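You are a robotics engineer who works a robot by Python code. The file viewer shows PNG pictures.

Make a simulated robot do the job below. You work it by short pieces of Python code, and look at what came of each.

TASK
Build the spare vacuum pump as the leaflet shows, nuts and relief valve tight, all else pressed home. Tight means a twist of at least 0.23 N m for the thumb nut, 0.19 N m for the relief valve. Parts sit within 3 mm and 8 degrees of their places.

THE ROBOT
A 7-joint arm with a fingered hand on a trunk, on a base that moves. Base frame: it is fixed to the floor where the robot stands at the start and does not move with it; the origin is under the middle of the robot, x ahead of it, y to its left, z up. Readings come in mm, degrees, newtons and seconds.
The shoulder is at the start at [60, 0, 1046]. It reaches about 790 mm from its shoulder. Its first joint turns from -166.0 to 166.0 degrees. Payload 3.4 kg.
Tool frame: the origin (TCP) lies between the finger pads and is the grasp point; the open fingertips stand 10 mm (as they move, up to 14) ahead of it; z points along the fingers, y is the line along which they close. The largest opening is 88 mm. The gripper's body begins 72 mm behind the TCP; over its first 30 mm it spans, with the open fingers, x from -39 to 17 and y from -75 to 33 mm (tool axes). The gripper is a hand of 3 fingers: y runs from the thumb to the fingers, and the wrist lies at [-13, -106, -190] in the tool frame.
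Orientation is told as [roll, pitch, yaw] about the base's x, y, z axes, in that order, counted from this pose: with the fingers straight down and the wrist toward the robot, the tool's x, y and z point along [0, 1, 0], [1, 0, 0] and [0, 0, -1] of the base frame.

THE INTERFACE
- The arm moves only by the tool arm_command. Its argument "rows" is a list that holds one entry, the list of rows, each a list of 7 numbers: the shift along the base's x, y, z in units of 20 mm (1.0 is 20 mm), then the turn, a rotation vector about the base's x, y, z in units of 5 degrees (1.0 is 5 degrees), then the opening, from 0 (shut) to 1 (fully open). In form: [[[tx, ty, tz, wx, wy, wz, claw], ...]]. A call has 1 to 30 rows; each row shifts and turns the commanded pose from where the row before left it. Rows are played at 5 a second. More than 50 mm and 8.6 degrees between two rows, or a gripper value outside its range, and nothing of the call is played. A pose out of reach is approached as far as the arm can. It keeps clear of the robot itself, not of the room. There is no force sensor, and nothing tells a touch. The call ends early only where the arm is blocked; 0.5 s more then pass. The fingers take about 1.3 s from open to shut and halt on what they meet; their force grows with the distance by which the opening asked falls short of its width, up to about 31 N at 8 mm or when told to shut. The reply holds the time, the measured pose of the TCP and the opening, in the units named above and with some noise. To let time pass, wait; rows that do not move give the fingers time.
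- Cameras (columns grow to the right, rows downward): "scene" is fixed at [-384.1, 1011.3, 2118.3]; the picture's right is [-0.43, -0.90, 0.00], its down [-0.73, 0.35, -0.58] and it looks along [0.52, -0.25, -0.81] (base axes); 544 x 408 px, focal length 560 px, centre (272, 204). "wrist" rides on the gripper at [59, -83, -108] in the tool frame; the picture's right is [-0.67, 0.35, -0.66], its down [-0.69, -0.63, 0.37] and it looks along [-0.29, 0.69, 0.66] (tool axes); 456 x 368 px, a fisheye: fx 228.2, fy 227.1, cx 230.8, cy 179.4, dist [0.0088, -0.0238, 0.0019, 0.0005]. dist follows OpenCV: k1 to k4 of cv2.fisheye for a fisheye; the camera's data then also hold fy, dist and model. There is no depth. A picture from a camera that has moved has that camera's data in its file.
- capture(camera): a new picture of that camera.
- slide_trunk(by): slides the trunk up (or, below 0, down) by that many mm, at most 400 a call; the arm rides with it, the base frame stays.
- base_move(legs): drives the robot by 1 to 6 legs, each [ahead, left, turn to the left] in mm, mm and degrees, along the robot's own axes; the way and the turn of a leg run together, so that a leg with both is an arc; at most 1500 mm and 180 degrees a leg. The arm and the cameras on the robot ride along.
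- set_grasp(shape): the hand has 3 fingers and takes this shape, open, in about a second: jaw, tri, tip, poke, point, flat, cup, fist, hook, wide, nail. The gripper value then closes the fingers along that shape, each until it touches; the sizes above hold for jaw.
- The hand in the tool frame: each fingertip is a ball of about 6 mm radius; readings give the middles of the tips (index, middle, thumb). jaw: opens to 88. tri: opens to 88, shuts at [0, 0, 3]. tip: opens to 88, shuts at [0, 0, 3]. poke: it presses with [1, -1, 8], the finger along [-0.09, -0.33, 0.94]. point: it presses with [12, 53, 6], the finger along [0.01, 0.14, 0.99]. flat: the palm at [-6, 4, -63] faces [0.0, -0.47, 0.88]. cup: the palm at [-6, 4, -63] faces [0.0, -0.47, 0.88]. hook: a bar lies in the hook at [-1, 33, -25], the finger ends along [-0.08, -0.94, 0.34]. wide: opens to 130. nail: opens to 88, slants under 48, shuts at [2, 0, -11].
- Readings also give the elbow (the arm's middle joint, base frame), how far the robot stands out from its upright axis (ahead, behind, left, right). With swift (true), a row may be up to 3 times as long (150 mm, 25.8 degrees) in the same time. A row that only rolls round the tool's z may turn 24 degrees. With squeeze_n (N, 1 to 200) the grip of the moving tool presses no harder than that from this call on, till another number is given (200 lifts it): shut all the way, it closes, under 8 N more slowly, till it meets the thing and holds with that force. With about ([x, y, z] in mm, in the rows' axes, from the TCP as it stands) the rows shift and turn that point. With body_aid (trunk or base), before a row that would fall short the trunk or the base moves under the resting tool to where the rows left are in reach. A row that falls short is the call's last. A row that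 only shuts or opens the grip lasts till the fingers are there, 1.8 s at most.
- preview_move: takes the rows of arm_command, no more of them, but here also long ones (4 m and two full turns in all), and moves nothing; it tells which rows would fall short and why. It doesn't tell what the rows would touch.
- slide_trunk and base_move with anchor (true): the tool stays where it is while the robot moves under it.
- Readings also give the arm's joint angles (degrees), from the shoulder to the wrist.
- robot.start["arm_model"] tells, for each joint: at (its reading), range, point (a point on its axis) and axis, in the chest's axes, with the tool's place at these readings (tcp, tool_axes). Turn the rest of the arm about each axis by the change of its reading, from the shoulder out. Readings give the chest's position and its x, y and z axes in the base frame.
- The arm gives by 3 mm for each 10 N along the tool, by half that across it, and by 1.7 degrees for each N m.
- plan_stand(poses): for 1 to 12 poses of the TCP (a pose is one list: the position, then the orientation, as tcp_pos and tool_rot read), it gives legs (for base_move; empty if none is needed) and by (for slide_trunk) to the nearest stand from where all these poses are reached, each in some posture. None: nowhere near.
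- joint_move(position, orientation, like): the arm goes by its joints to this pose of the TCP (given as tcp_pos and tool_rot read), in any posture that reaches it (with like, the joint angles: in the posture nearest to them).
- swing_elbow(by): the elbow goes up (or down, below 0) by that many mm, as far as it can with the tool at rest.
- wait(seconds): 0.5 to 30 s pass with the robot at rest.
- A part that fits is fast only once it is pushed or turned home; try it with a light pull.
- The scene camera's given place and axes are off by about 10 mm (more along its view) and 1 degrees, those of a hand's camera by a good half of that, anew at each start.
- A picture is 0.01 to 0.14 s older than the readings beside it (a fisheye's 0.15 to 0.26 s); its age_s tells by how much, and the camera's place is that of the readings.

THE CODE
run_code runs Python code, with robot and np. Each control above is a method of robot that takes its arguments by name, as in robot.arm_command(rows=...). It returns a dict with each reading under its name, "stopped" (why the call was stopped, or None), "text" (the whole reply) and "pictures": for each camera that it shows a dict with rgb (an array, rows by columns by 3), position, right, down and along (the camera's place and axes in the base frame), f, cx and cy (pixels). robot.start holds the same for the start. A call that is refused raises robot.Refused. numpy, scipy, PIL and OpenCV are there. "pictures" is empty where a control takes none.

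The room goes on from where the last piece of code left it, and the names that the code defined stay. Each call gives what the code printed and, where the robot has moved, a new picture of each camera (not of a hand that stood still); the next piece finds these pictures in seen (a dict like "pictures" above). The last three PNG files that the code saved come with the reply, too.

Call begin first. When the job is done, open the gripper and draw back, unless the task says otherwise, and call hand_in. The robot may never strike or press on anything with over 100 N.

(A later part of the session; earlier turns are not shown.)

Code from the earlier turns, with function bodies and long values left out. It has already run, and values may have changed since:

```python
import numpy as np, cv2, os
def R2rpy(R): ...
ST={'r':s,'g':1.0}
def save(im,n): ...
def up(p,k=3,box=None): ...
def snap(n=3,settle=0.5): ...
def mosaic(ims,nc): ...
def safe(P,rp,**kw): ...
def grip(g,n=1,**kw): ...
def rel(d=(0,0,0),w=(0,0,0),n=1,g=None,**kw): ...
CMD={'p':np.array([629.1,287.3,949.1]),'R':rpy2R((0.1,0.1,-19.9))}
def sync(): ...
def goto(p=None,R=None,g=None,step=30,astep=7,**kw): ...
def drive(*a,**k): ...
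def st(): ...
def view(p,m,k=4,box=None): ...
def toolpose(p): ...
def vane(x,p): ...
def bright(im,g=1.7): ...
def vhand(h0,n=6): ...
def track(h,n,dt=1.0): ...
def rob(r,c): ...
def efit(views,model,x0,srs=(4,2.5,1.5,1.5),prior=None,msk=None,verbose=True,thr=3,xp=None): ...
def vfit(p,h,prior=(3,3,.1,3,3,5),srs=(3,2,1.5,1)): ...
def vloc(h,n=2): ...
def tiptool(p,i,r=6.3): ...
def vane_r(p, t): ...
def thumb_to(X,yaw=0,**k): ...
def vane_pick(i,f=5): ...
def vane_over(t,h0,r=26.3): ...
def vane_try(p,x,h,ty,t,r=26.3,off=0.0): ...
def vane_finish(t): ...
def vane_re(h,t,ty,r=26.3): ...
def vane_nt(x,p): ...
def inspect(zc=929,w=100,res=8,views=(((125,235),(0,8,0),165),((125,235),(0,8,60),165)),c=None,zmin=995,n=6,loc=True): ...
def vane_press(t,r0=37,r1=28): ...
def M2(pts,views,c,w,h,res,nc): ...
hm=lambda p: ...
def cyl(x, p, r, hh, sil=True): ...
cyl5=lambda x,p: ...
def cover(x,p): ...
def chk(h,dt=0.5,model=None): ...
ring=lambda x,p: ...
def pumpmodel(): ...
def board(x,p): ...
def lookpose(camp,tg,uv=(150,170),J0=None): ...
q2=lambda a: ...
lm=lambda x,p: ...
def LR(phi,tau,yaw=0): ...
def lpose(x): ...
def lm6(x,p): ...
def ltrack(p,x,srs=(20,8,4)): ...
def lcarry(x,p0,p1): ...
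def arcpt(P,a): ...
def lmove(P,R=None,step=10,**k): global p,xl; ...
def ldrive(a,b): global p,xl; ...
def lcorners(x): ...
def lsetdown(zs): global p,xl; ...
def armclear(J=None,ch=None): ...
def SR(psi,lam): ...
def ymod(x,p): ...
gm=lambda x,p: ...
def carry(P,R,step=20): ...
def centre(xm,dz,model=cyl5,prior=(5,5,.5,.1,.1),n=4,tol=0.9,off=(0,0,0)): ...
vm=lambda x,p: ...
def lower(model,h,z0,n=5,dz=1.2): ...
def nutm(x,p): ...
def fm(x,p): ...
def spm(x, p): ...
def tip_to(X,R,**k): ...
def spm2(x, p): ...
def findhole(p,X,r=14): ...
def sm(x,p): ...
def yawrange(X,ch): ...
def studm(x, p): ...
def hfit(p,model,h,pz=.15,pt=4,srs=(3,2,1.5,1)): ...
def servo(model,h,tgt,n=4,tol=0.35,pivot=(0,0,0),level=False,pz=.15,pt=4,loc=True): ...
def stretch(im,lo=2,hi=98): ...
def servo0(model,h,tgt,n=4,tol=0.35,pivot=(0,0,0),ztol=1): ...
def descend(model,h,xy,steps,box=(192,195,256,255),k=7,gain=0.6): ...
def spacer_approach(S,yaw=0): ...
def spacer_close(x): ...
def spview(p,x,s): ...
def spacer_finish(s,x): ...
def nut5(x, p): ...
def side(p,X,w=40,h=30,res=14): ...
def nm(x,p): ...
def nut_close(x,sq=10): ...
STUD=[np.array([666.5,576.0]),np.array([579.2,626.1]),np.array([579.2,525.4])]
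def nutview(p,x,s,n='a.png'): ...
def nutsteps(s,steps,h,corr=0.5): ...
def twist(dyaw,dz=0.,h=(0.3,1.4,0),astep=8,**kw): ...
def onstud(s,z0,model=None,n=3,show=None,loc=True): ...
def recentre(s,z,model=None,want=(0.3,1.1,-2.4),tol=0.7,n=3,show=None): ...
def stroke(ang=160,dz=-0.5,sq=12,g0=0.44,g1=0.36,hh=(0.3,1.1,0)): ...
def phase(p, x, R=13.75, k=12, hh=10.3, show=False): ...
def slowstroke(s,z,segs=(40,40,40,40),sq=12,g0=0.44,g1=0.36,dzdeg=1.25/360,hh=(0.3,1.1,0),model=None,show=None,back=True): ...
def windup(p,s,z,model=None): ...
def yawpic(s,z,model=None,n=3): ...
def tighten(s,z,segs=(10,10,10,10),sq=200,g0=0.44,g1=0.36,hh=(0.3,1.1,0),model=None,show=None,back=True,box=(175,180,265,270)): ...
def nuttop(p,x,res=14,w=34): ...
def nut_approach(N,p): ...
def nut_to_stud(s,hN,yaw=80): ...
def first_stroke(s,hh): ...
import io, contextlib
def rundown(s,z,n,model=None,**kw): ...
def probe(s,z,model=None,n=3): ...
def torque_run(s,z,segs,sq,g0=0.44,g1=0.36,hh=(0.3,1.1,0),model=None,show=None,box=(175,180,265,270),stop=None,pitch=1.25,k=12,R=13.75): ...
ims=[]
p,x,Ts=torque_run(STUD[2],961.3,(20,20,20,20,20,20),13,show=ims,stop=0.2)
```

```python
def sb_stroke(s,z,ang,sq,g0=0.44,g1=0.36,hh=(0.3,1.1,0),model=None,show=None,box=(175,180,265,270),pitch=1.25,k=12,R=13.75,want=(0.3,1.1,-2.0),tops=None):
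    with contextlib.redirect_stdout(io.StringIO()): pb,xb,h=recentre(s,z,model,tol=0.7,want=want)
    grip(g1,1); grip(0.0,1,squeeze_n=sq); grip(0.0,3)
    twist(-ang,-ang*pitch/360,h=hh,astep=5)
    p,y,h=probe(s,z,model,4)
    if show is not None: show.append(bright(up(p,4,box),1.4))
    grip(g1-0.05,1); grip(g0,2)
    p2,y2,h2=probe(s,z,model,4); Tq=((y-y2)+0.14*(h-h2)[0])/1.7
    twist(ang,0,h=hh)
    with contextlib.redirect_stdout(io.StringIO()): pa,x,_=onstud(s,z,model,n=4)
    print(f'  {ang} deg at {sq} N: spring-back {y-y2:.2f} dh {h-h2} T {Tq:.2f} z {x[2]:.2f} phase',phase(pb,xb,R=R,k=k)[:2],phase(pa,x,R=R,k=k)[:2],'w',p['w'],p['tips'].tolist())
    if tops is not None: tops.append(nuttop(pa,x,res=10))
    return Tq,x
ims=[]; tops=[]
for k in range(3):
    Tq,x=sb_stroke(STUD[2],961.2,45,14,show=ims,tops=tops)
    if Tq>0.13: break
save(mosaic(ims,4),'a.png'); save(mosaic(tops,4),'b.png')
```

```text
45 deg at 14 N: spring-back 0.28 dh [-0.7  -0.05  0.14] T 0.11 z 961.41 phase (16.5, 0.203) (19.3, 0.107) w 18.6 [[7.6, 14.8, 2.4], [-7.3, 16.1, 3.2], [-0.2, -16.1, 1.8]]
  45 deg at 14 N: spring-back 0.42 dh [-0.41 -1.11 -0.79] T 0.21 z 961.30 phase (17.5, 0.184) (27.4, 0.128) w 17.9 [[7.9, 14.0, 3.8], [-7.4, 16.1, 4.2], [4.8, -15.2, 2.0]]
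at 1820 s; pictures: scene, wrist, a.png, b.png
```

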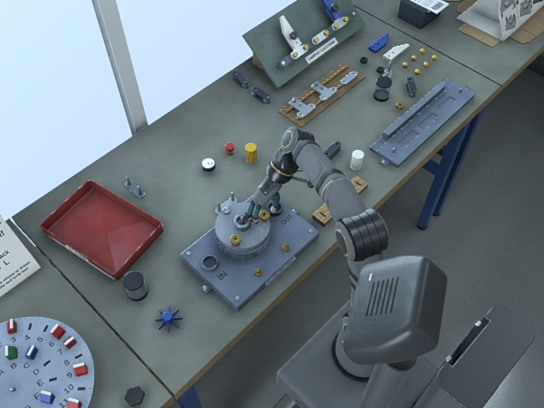

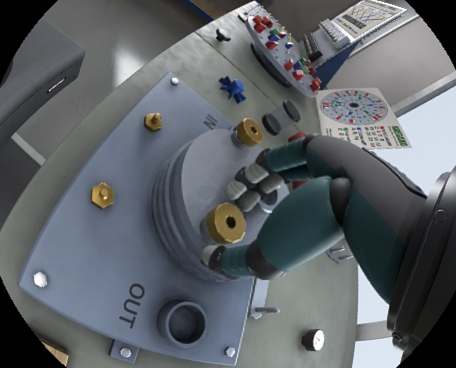

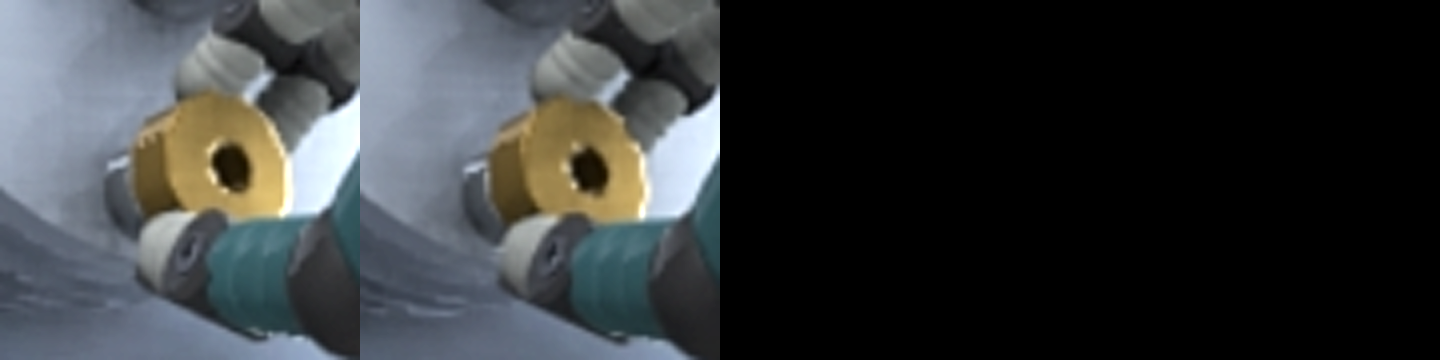

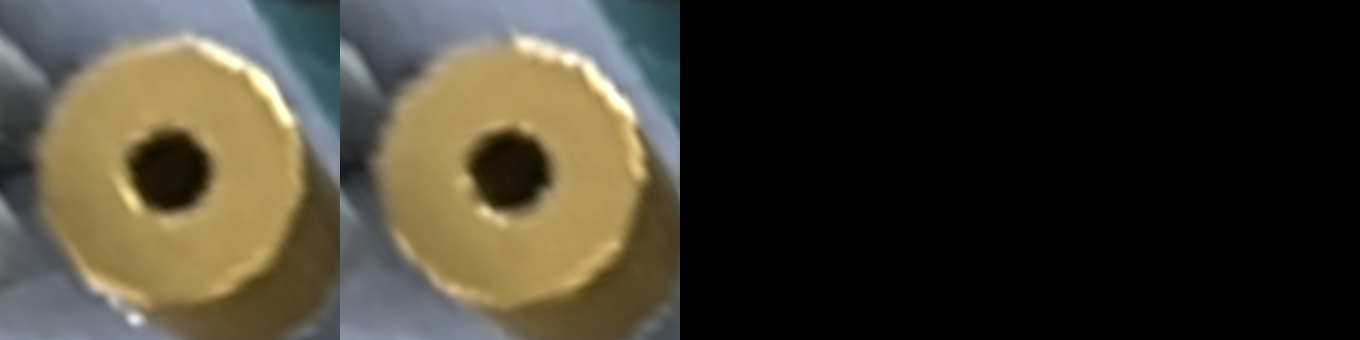

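```python
ims=[]; tops=[]
for ang,sq in [(30,22),(30,26),(28,200)]:
    Tq,x=sb_stroke(STUD[2],961.2,ang,sq,show=ims,tops=tops)
save(mosaic(ims,4),'a.png'); save(mosaic(tops,4),'b.png')
```

```text
30 deg at 22 N: spring-back 0.68 dh [-2.86 -0.34  0.02] T 0.16 z 961.25 phase (27.6, 0.129) (25.0, 0.11) w 17.1 [[9.8, 11.7, 2.5], [-7.1, 15.9, 4.6], [-0.3, -15.7, 2.4]]
  30 deg at 26 N: spring-back 0.40 dh [ 0.51 -0.34 -0.15] T 0.28 z 961.02 phase (25.1, 0.093) (23.4, 0.172) w 16.2 [[7.2, 15.4, 2.8], [-9.2, 14.5, 1.6], [-5.7, -14.9, 1.0]]
  28 deg at 200 N: spring-back 0.36 dh [ 3.11  0.54 -0.01] T 0.47 z 960.94 phase (23.5, 0.171) (22.2, 0.125) w 16.3 [[7.7, 17.2, 3.6], [-8.6, 12.8, 1.3], [-3.1, -13.7, -0.4]]
at 1853 s; pictures: scene, wrist, a.png, b.png
```

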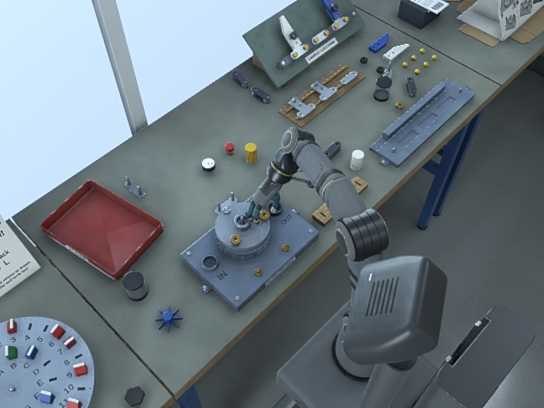

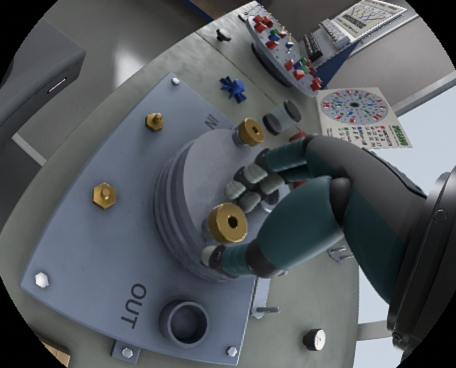

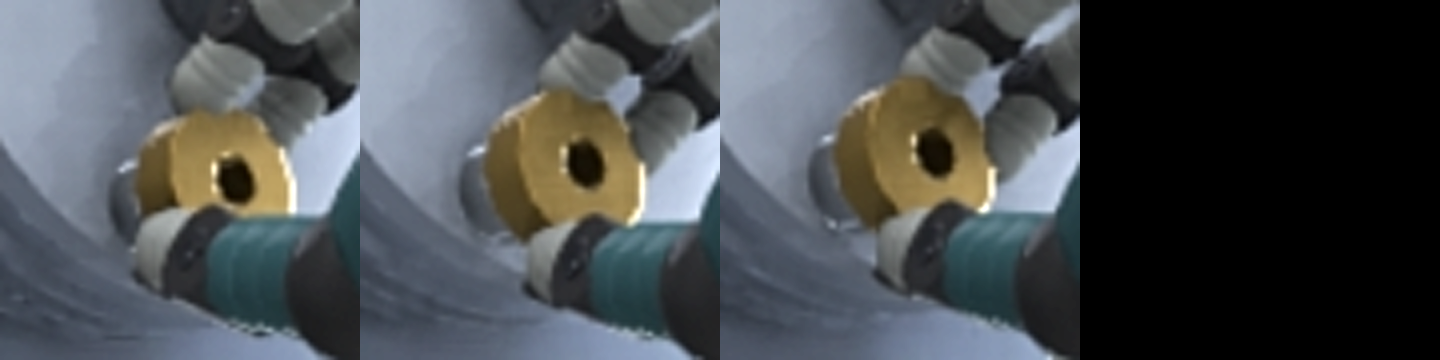

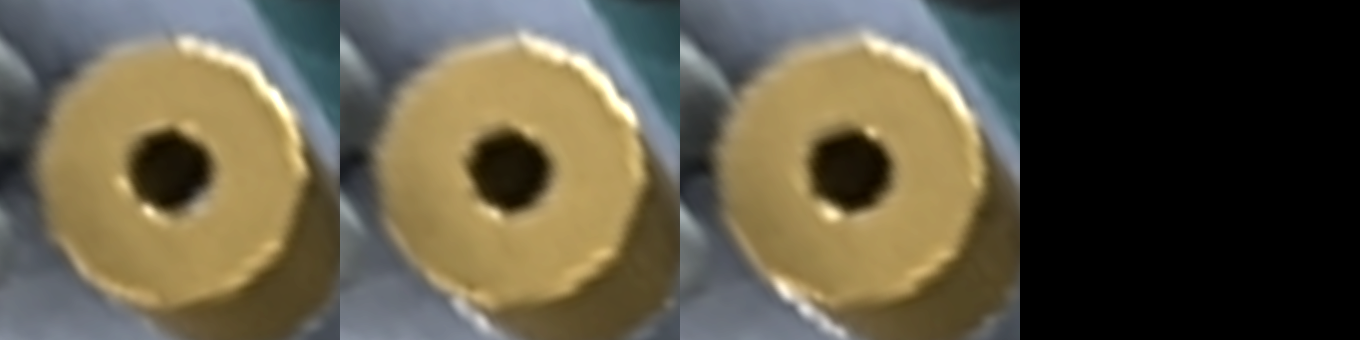

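```python
s=STUD[2]; twist(-100,0,h=(0.3,1.1,0)); rel((0,0,22),n=2)
def place_nut_at(hxy,zt=-2.0):
    for i in range(2):
        p,y,h=probe(s,961.2,n=2); tp,Rp=toolpose(p); d=Rp@(h-np.array([*hxy,h[2]])); rel(d,n=max(1,int(np.linalg.norm(d)/10)+1))
    p,y,h=probe(s,961.2,n=2); rel((0,0,-(h[2]-zt)),n=3)
def pushtest(sign,steps):
    p0,y0,h0=probe(s,961.2,n=4); print('start',h0,p0['tips'].tolist(),round(y0,2)); ex=CMD['R'][:,0]; tot=0; ims=[]
    for d in steps:
        rel(sign*ex*d,n=2); tot+=d; p,y,h=probe(s,961.2,n=4)
        print(f' cmd {tot} moved {-(h-h0)[0]*sign:.2f} dh {h-h0} dyaw {y-y0:.2f}',p['tips'].tolist(), 'rp',R2rpy(toolpose(p)[1])[:2]-R2rpy(toolpose(p0)[1])[:2]); ims.append(bright(up(p,4,(165,160,275,300)),1.3))
    rel(-sign*ex*tot,n=3); p,y,h=probe(s,961.2,n=4); print(' back',h-h0,round(y-y0,2),p['tips'].tolist()); return ims
place_nut_at((20.5,-25.5))
ims=pushtest(1,[2,2,2,2,2])
save(mosaic(ims,5)[:, :2000],'a.png')
```

```text
start [ 20.7  -26.41  -2.28] [[8.3, 25.1, 3.4], [-9.1, 25.8, 2.4], [0.4, -26.7, 2.9]] -19.72
 cmd 2 moved 1.72 dh [-1.72  0.31  0.01] dyaw 0.04 [[8.3, 25.1, 3.4], [-9.1, 25.8, 2.4], [-0.8, -26.0, 2.8]] rp [ 0.06 -0.01]
 cmd 4 moved 2.99 dh [-2.99  0.13 -0.09] dyaw 0.15 [[8.3, 25.1, 3.4], [-9.1, 25.8, 2.4], [-1.4, -25.5, 1.6]] rp [0.12 0.01]
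 cmd 6 moved 3.95 dh [-3.95 -0.43 -0.06] dyaw 0.24 [[8.3, 25.1, 3.4], [-9.1, 25.8, 2.4], [-0.6, -27.0, 1.5]] rp [0.07 0.05]
 cmd 8 moved 4.58 dh [-4.58 -0.44  0.03] dyaw 0.38 [[8.3, 25.1, 3.4], [-9.1, 25.8, 2.4], [-1.7, -25.7, 2.8]] rp [0.1  0.04]
 cmd 10 moved 4.88 dh [-4.88 -0.46 -0.09] dyaw 0.54 [[8.3, 25.1, 3.4], [-9.1, 25.8, 2.4], [-1.9, -25.8, 1.8]] rp [0.07 0.08]
 back [ 1.54 -0.05  0.22] 0.27 [[8.3, 25.1, 3.4], [-9.1, 25.8, 2.4], [4.4, -25.7, 2.6]]
at 1870 s; pictures: scene, wrist, a.png
```

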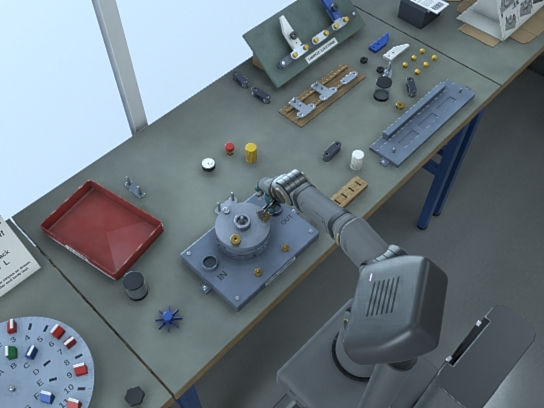

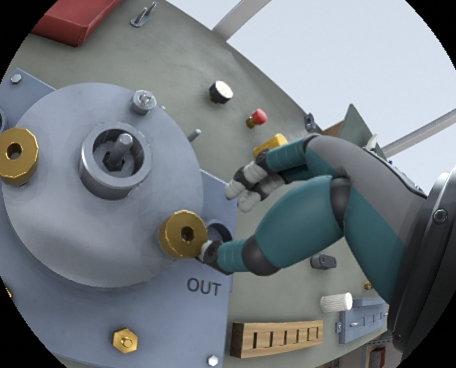

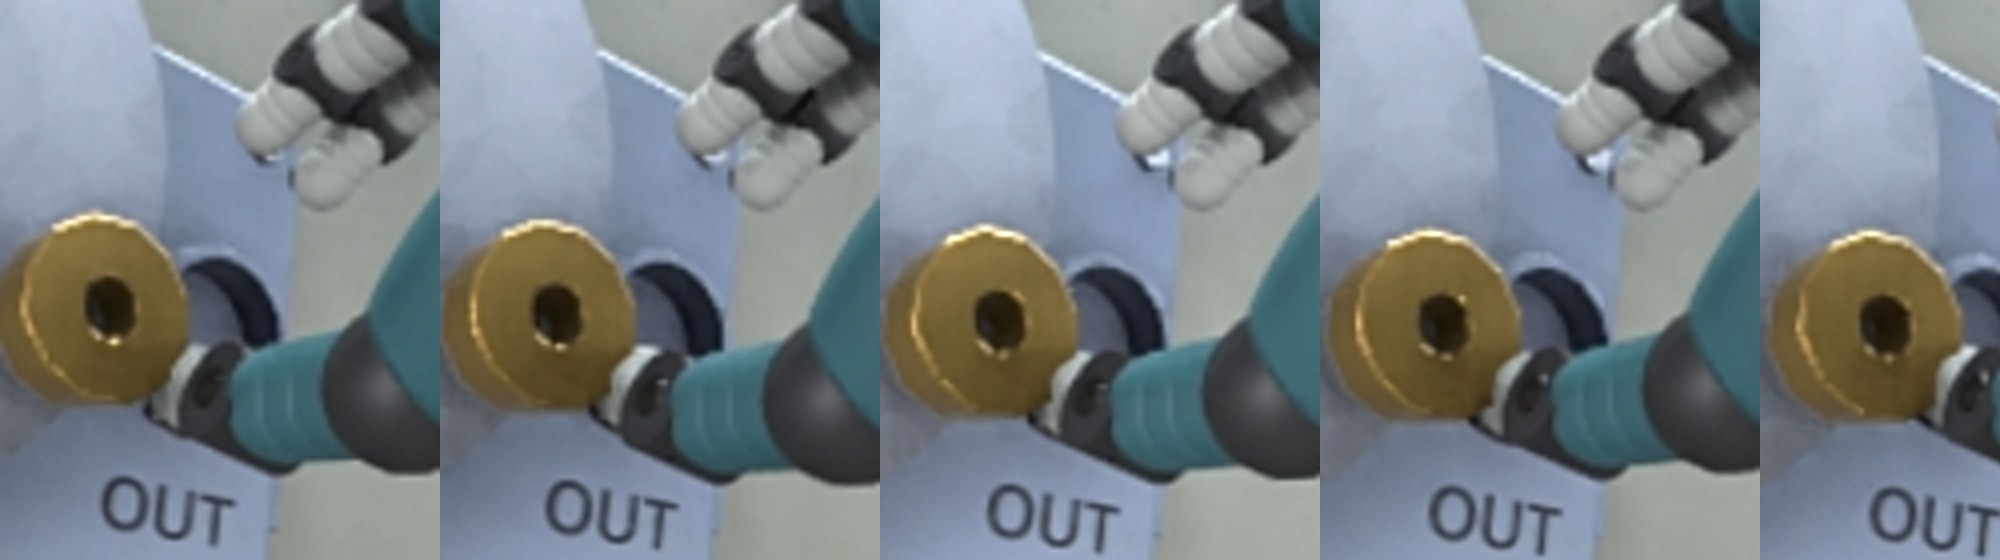

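```python
def pushtest1(sign,d):
    p0,y0,h0=probe(s,961.2,n=4); ex=CMD['R'][:,0]
    rel(sign*ex*d,n=4); p,y,h=probe(s,961.2,n=4)
    rel(-sign*ex*d,n=4); p1,y1,h1=probe(s,961.2,n=4)
    print(f'h0 {h0} pushed dh {h-h0} dyaw {y-y0:.2f} | back dh {h1-h0} dyaw {y1-y0:.2f}',p['tips'].tolist())
    lag=d+((h-h0)[0]+(h-h1)[0])/2*sign; print('  lag mm',round(lag,2),'dyaw',round(y-(y0+y1)/2,2)); return p
pushtest1(1,8); pushtest1(1,8)
rel((0,0,22),n=2); place_nut_at((29,25))
p=pushtest1(1,7); p=pushtest1(1,7)
save(bright(up(p,4,(150,130,300,290)),1.3),'a.png')
rel((0,0,22),n=2)
```

```text
h0 [ 21.06 -26.61  -2.07] pushed dh [-5.97 -0.15 -0.3 ] dyaw 0.10 | back dh [-0.02  0.33 -0.58] dyaw 0.01 [[8.3, 25.1, 3.4], [-9.1, 25.8, 2.4], [-2.7, -25.5, 1.7]]
  lag mm 2.04 dyaw 0.09
h0 [ 20.52 -26.28  -2.51] pushed dh [-5.56  0.37  0.02] dyaw 0.15 | back dh [ 0.63 -0.02 -0.12] dyaw -0.01 [[8.3, 25.1, 3.4], [-9.1, 25.8, 2.4], [-1.7, -26.2, 1.7]]
  lag mm 2.13 dyaw 0.15
h0 [29.65 23.82 -1.65] pushed dh [-5.43 -0.74  0.17] dyaw -0.15 | back dh [-0.3   0.06 -0.45] dyaw 0.04 [[6.5, 25.5, 2.9], [-9.1, 25.8, 2.4], [0.0, -25.9, 2.2]]
  lag mm 1.72 dyaw -0.17
h0 [29.54 23.81 -2.07] pushed dh [-5.91 -0.72  0.41] dyaw -0.18 | back dh [-1.48 -0.39  1.03] dyaw 0.04 [[7.0, 24.8, 2.5], [-9.1, 25.8, 2.4], [0.0, -25.9, 2.2]]
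  lag mm 1.82 dyaw -0.19
at 1894 s; pictures: scene, wrist, a.png
```

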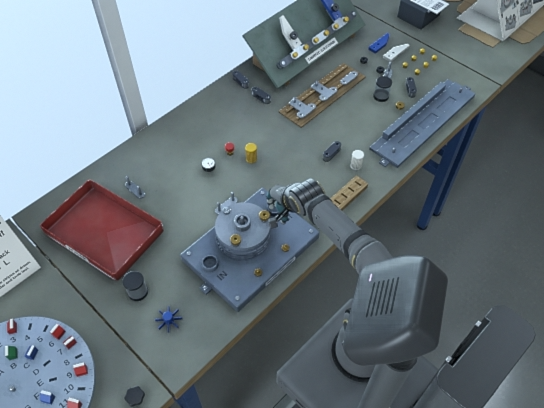

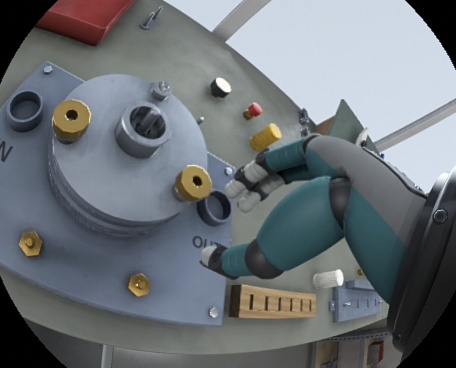

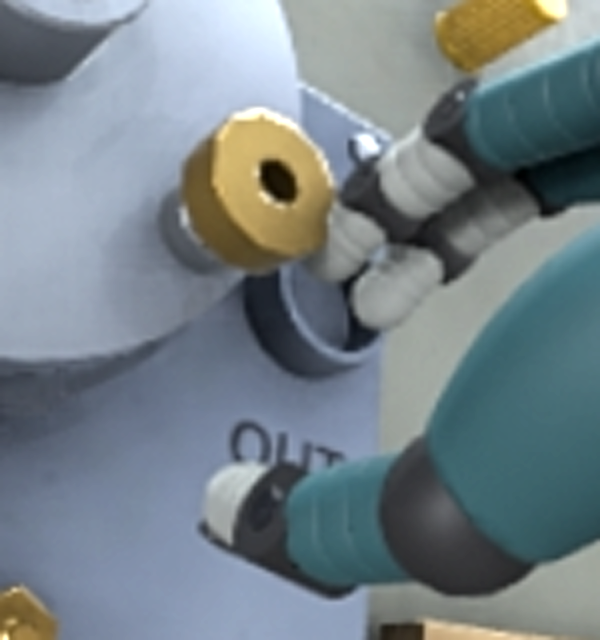

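```python
sync(); goto((600,500,1040),step=20); goto((670,560,1050),(0,0,0)); grip(0.48,1,squeeze_n=200)
drive(145,-90,0)
V=[]
for P,rp in [((650,-90,1000),(0,0,0)),((620,-150,965),(0,0,-40)),((617,-128,915),(0,0,-75))]:
    if safe(P,rp,step=20): V.append(snap(4))
st()
X0=findhole(V[-1],np.array([616.9,-124.4,866.2]),10)
N1=efit(V,nut5,[*X0,13.45,10.3,3.9],msk=hm,srs=(3,2,1.5,1))
VJ=list(V)
save(bright(view(V[-1],nut5(N1,V[-1]),4),1.3),'a.png')
```

```text
base [150.28 -99.75  -0.4 ] [587.0, 280.0, 275.0, 275.0]
t 1907.7 pos [ 615.39 -126.74  915.6 ] err [-1.61  1.26  0.6 ] rpy [  0.2   0.3 -75. ] w 41.6 tri J [15.1, 11.2, 29.0, 105.1, -45.4, 70.5, 106.0] tips [[8.7, 27.0, 2.9], [-7.7, 26.1, 3.1], [-0.6, -27.5, 1.8]]
  fit [ 617.25 -122.69  866.25   13.09    0.02    4.06] n 186 med 0.21
at 1908 s; pictures: scene, wrist, a.png
```

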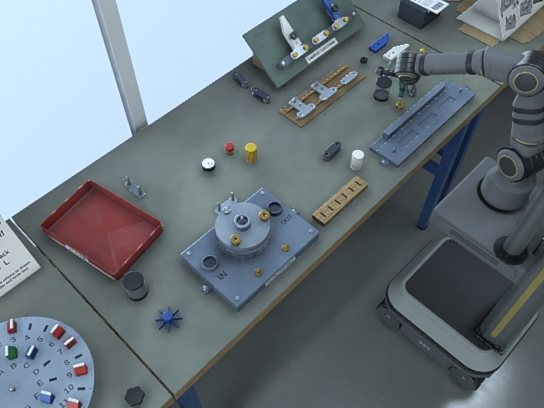

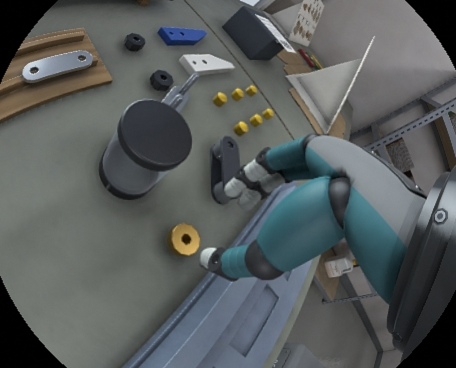

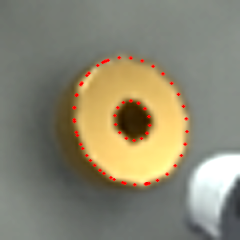

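```python
p,x=nut_approach(N1,V[-1])
hN=nut_close(x)
```

```text
fit [ 617.16 -123.04  866.09   13.1    10.26    4.05] n 68 med 0.24
  part [ 617.94 -122.52  866.  ] d [ -0.11   2.54 -12.48] tips [[8.7, 27.0, 2.9], [-0.6, -27.5, 1.8]]
  part [ 617.62 -122.33  866.01] d [ 0.75 -1.15 -0.6 ] tips [[8.7, 27.0, 2.9], [-0.6, -27.5, 1.8]]
  part [ 617.12 -123.05  866.  ] d [ 0.45 -0.26 -0.28] tips [[8.7, 27.0, 2.9], [-0.6, -27.5, 1.8]]
  fit [ 616.75 -122.73  865.96    4.2    -1.12   -0.  ] n 35 med 0.14
[ 0.07  0.37 -2.42] [[6.8, 16.2, 3.4], [-6.9, 15.6, 4.1], [0.4, -17.2, 2.4]] [ 616.6  -122.38  863.54]
[-0.22  0.1  -2.37] [ 6.04 -0.07] [[6.8, 16.2, 3.4], [-6.9, 15.6, 4.1], [0.4, -17.2, 2.4]] 20.8
[-0.38  0.25 -2.37] [5.3  1.18] [[6.8, 16.2, 3.4], [-6.9, 15.6, 4.1], [0.4, -17.2, 2.4]] 20.8
[-0.39  0.25 -2.36] [5.31 1.24] [[6.8, 16.2, 3.4], [-6.9, 15.6, 4.1], [0.4, -17.2, 2.4]] 20.8
at 1919 s; pictures: scene, wrist, a.png
```

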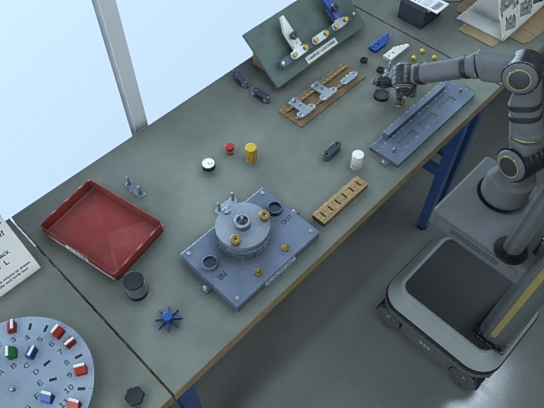

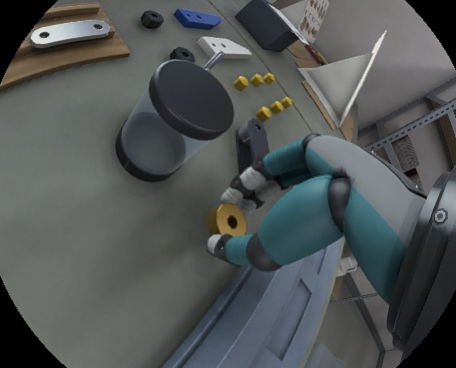

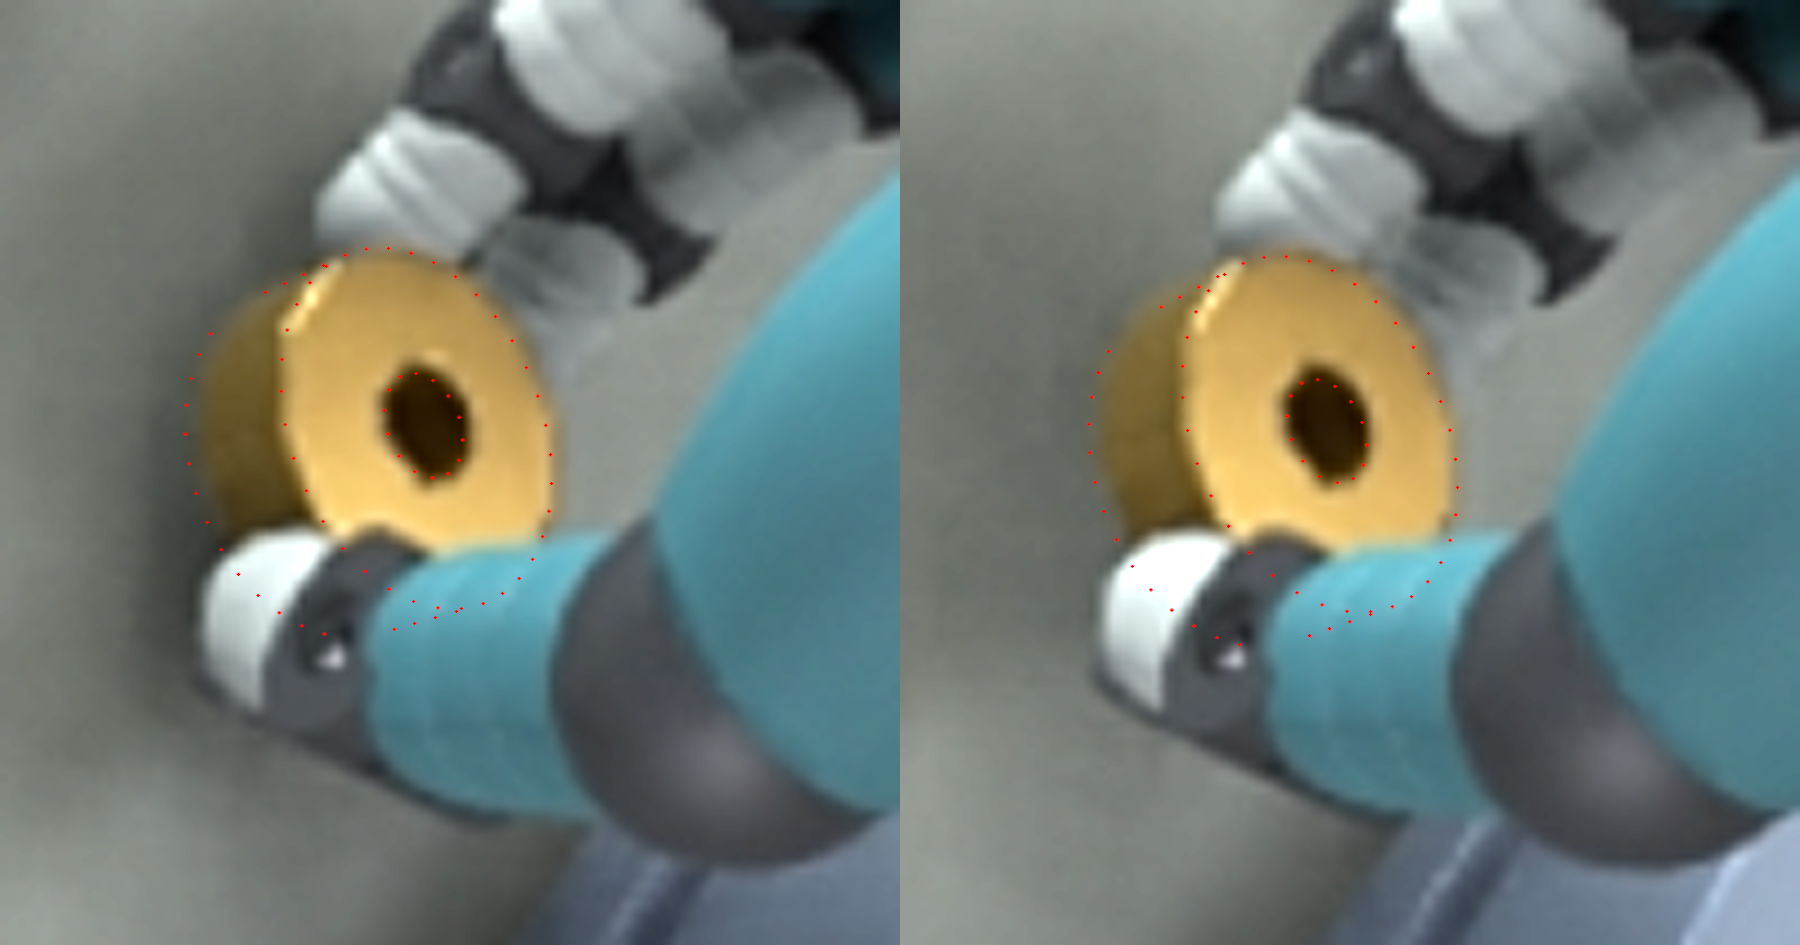

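```python
goto((612,-122,965),step=15); goto((670,-100,1030),(0,0,0),step=20,astep=6)
drive(170,570,0); st()
hN2,p,x=nut_to_stud(STUD[0],hN)
```

```text
base [167.22 570.04  -0.2 ] [570.0, 280.0, 270.0, 267.0]
t 1928.1 pos [ 691.63  565.18 1029.2 ] err [0. 0. 0.] rpy [0.1 0.  0. ] w 19.4 tri J [21.6, 2.3, 20.1, 93.3, 0.9, 47.5, -2.6] tips [[6.8, 16.2, 3.4], [-6.6, 16.1, 2.9], [-1.0, -17.4, 2.6]]
  fit [ 665.09  574.55 1016.09    0.44   -1.66  154.89] n 39 med 0.21
[-0.55  0.62 -2.22] [[6.8, 16.2, 3.4], [-6.6, 16.1, 2.9], [-0.4, -17.1, 3.2]] 19.6
  d [ -1.1   -2.05 -12.13]
  d [0.35 1.01 0.26]
[-0.51  0.2  -2.2 ] [-1.47 -1.44]
  d [ 0.43  1.4  -1.01]
  d [-0.13  0.02  0.84]
t 1936.6 pos [666.85 576.58 968.4 ] err [ 1.11  1.51 -0.66] rpy [-0.2  0.2 79.9] w 20.5 tri J [29.8, 23.7, 23.6, 78.8, 28.2, 79.3, -93.9] tips [[6.8, 16.2, 3.4], [-6.8, 17.1, 3.5], [-2.3, -17.0, 2.0]]
at 1937 s; pictures: scene, wrist, a.png
```

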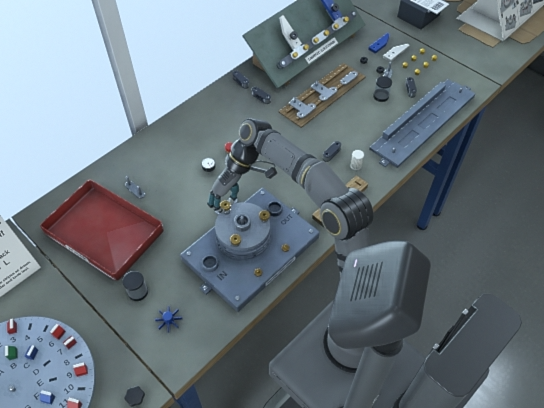

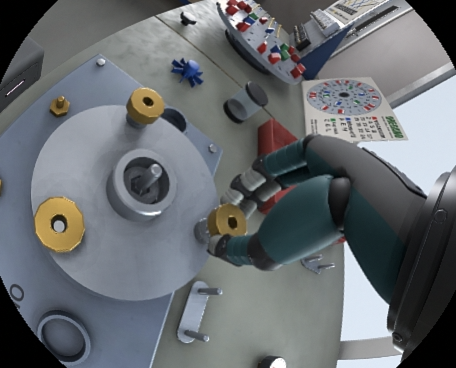

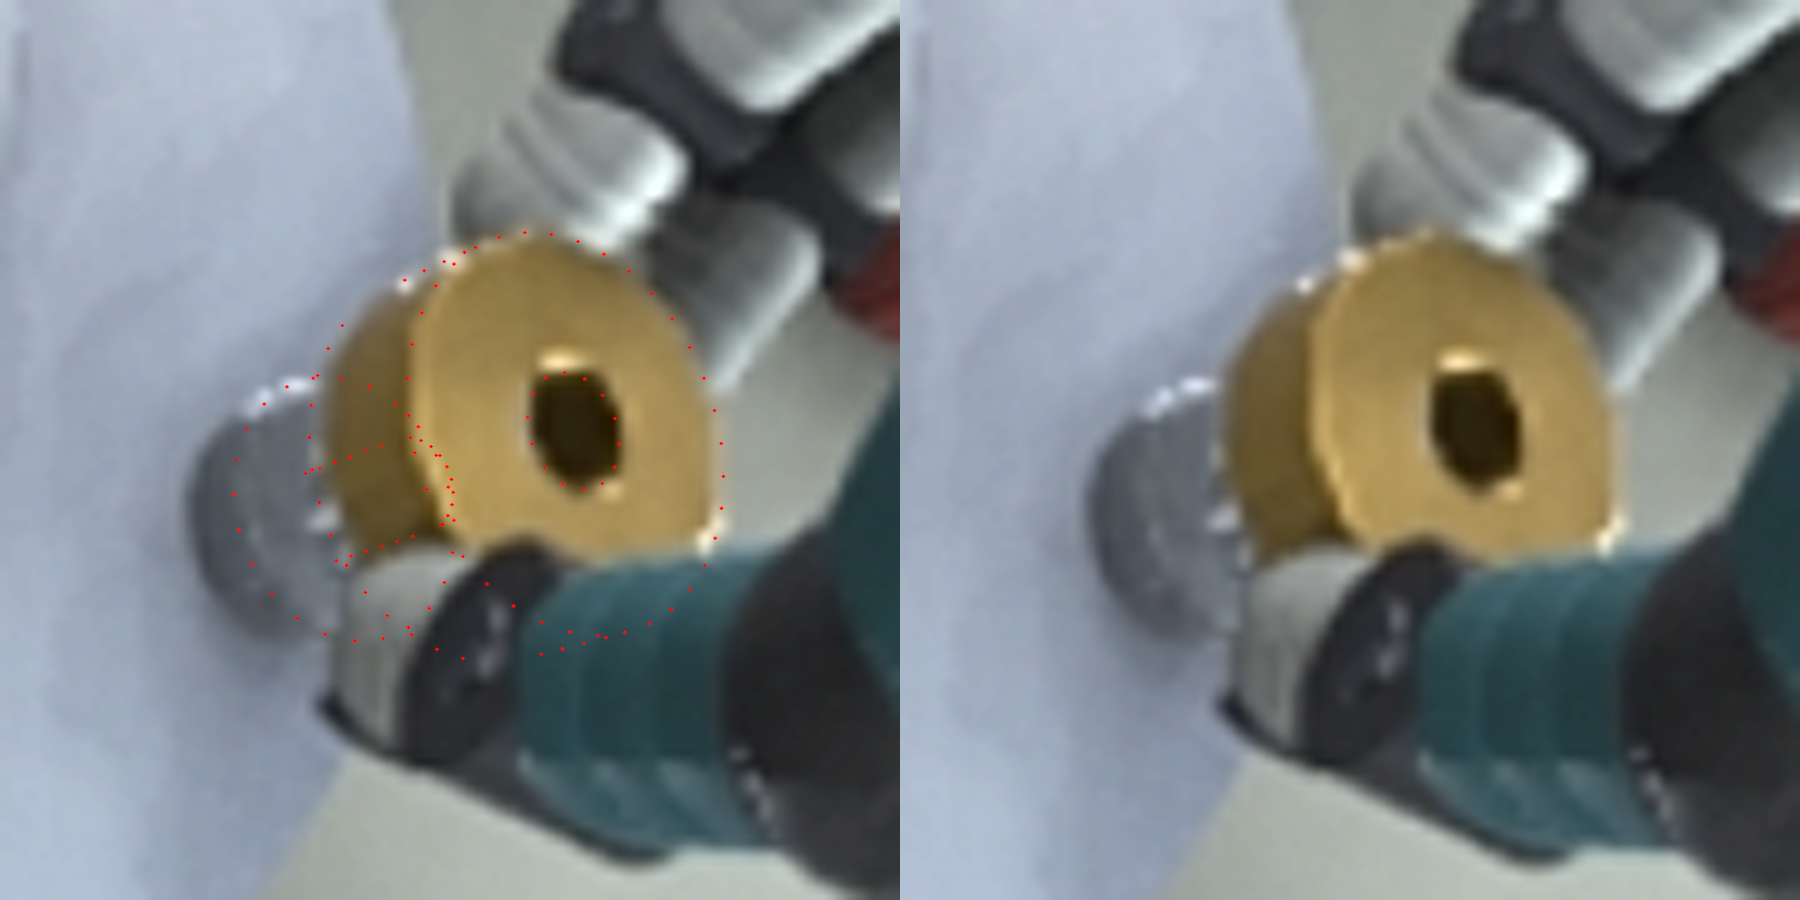

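```python
p,x=nutsteps(STUD[0],[1,1,1,1,1,1,1],hN2,corr=0.7)
```

```text
[665.92 576.12 970.24] cmdz 968.1 h [-1.14  0.96 -2.18] tilt [-1.66 -0.97] [[6.8, 16.2, 3.4], [-6.8, 17.1, 3.5], [-1.1, -17.7, 2.1]] 20.5
   [666.46 575.83 969.7 ] cmdz 967.1 h [-0.54  0.87 -2.18] tilt [-1.91 -2.12] [[6.8, 16.2, 3.4], [-7.2, 15.9, 2.9], [-0.2, -16.9, 2.5]] 20.5
   [667.15 575.95 968.71] cmdz 966.1 h [-0.86  0.93 -2.18] tilt [-3.21  1.43] [[6.8, 16.2, 3.4], [-7.2, 15.9, 2.9], [-0.2, -16.9, 2.5]] 20.4
   [666.69 575.37 967.35] cmdz 965.1 h [ 0.24  0.38 -2.18] tilt [ 1.21 -1.38] [[6.9, 15.5, 3.4], [-7.9, 14.6, 3.3], [-0.2, -16.9, 2.5]] 19.5
   [666.27 575.8  966.78] cmdz 964.1 h [-0.43  0.45 -2.18] tilt [-0.74 -2.67] [[6.9, 15.5, 3.4], [-8.2, 15.1, 2.5], [-0.2, -16.9, 2.5]] 19.5
   [666.31 575.77 966.67] cmdz 963.1 h [-0.46  0.5  -2.18] tilt [-1.3  -2.63] [[6.9, 15.5, 3.4], [-8.2, 15.1, 2.5], [-0.2, -16.9, 2.5]] 19.5
   [666.3  575.76 966.36] cmdz 962.1 h [-0.64  0.73 -2.18] tilt [-1.12 -2.95] [[6.9, 15.5, 3.4], [-8.2, 15.1, 2.5], [-0.2, -16.9, 2.5]] 19.5
at 1943 s; pictures: scene, wrist, a.png
```

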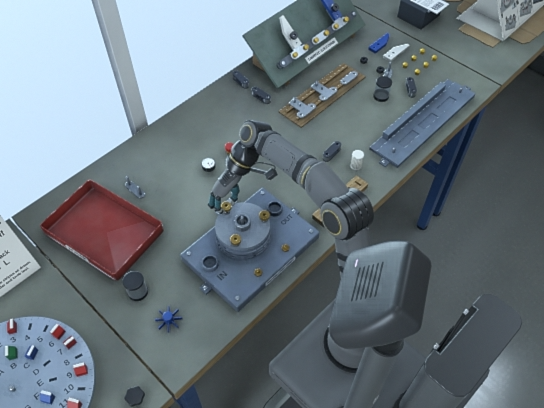

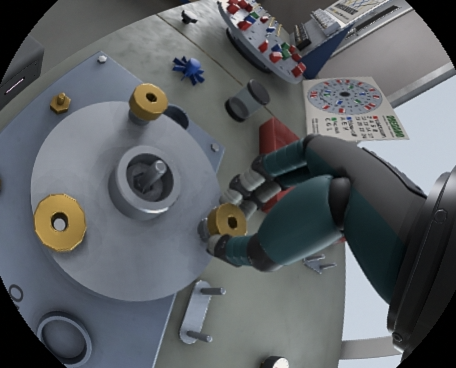

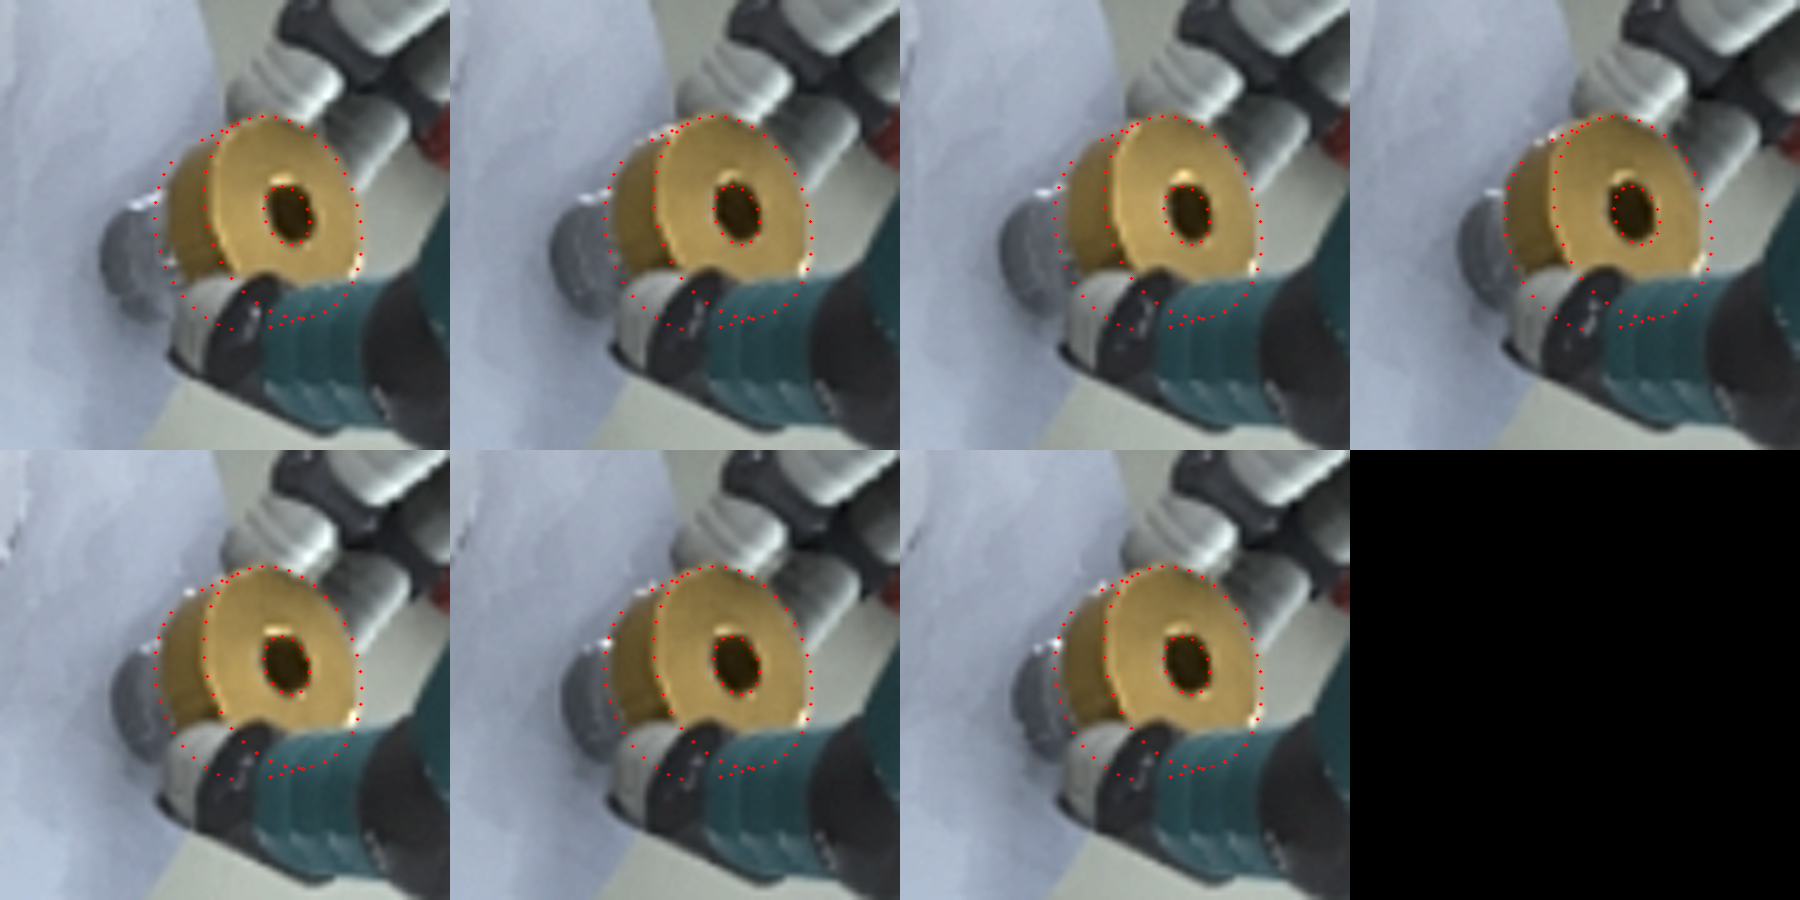

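```python
def backswing(ang,hh,lift):
    if lift: rel((0,0,lift),n=2)
    twist(ang,0,h=hh)
    if lift: rel((0,0,-lift),n=2)
def stroke(ang=160,dz=-0.5,sq=12,g0=0.44,g1=0.36,hh=(0.3,1.1,0),lift=0):
    grip(g1,1); grip(0.0,1,squeeze_n=sq); grip(0.0,2)
    twist(-ang,dz,h=hh); r=ST['r']; info=(r['grip_width'],r['fingertips'])
    if ST['bad']: print('BAD',r['joint angles']); return False
    grip(g1-0.05,1); grip(g0,2)
    backswing(ang,hh,lift); print('   end of stroke',info)
    return not ST['bad']
def first_stroke(s,hh,lift=0):
    ims=[]; p,x,h=onstud(s,965.8,show=ims); z0=x[2]
    for k in range(2):
        twist(-80,-0.2,h=hh); p,x,h=onstud(s,x[2],show=ims)
    for k in range(2):
        rel((0,0,1.9)); p,x,h=onstud(s,x[2],show=ims); print('     tool z',toolpose(p)[0][2])
    rel((0,0,-1.2)); grip(0.30,2); grip(0.44,3); backswing(160,hh,lift)
    p,x,h=onstud(s,x[2],show=ims); save(mosaic(ims,3),'a.png'); st(); print('sunk',z0-x[2]); return p,x
p,x=first_stroke(STUD[0],(-0.3,0.5,0),lift=8)
```

```text
yaw 80 z 966.24 lat [0.13 0.37] tilt [-0.57 -3.2 ] h [-0.71  0.87 -2.1 ] cmdz 962.1 w 19.5 [[6.9, 15.5, 3.4], [-8.2, 15.1, 2.5], [-0.2, -16.9, 2.5]]
  yaw 0 z 966.35 lat [ 0.01 -0.12] tilt [ 0.28 -2.58] h [-1.14  1.3  -2.84] cmdz 961.9 w 19.8 [[6.7, 14.8, 2.8], [-6.8, 16.3, 3.3], [0.4, -15.9, 2.3]]
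  yaw -80 z 966.60 lat [-0.52  0.75] tilt [ 0.99 -2.22] h [-0.58  0.39 -4.42] cmdz 961.7 w 20.8 [[6.3, 15.2, 2.6], [-6.6, 16.7, 4.7], [-0.6, -16.3, 2.4]]
  yaw -80 z 966.52 lat [-0.84  0.39] tilt [ 0.33 -1.86] h [-0.88  0.81 -4.01] cmdz 963.6 w 20.7 [[6.3, 15.2, 2.6], [-6.6, 16.7, 4.7], [-0.6, -16.3, 2.4]]
     tool z 962.4906938765131
  yaw -80 z 966.82 lat [-0.68  0.56] tilt [ 0.38 -1.63] h [-0.55  0.85 -3.81] cmdz 965.5 w 20.7 [[6.3, 15.2, 2.6], [-6.6, 16.7, 4.7], [-0.6, -16.3, 2.4]]
     tool z 962.9937535516038
  yaw 80 z 965.69 lat [0.07 0.13] tilt [-0.38 -1.93] h [-0.41 -0.34 -1.35] cmdz 964.3 w 38.7 [[6.7, 24.8, 3.8], [-6.7, 25.0, 3.8], [-1.4, -26.2, 2.0]]
t 1961.5 pos [667.38 578.84 963.6 ] err [ 1.53  3.08 -0.66] rpy [ 0.1  0.1 79.8] w 38.7 tri J [27.4, 23.8, 20.6, 79.0, 29.3, 79.4, -94.6] tips [[6.7, 24.8, 3.8], [-6.7, 25.0, 3.8], [-1.4, -26.2, 2.0]]
sunk 0.5476864934677224
at 1961 s; pictures: scene, wrist, a.png
```

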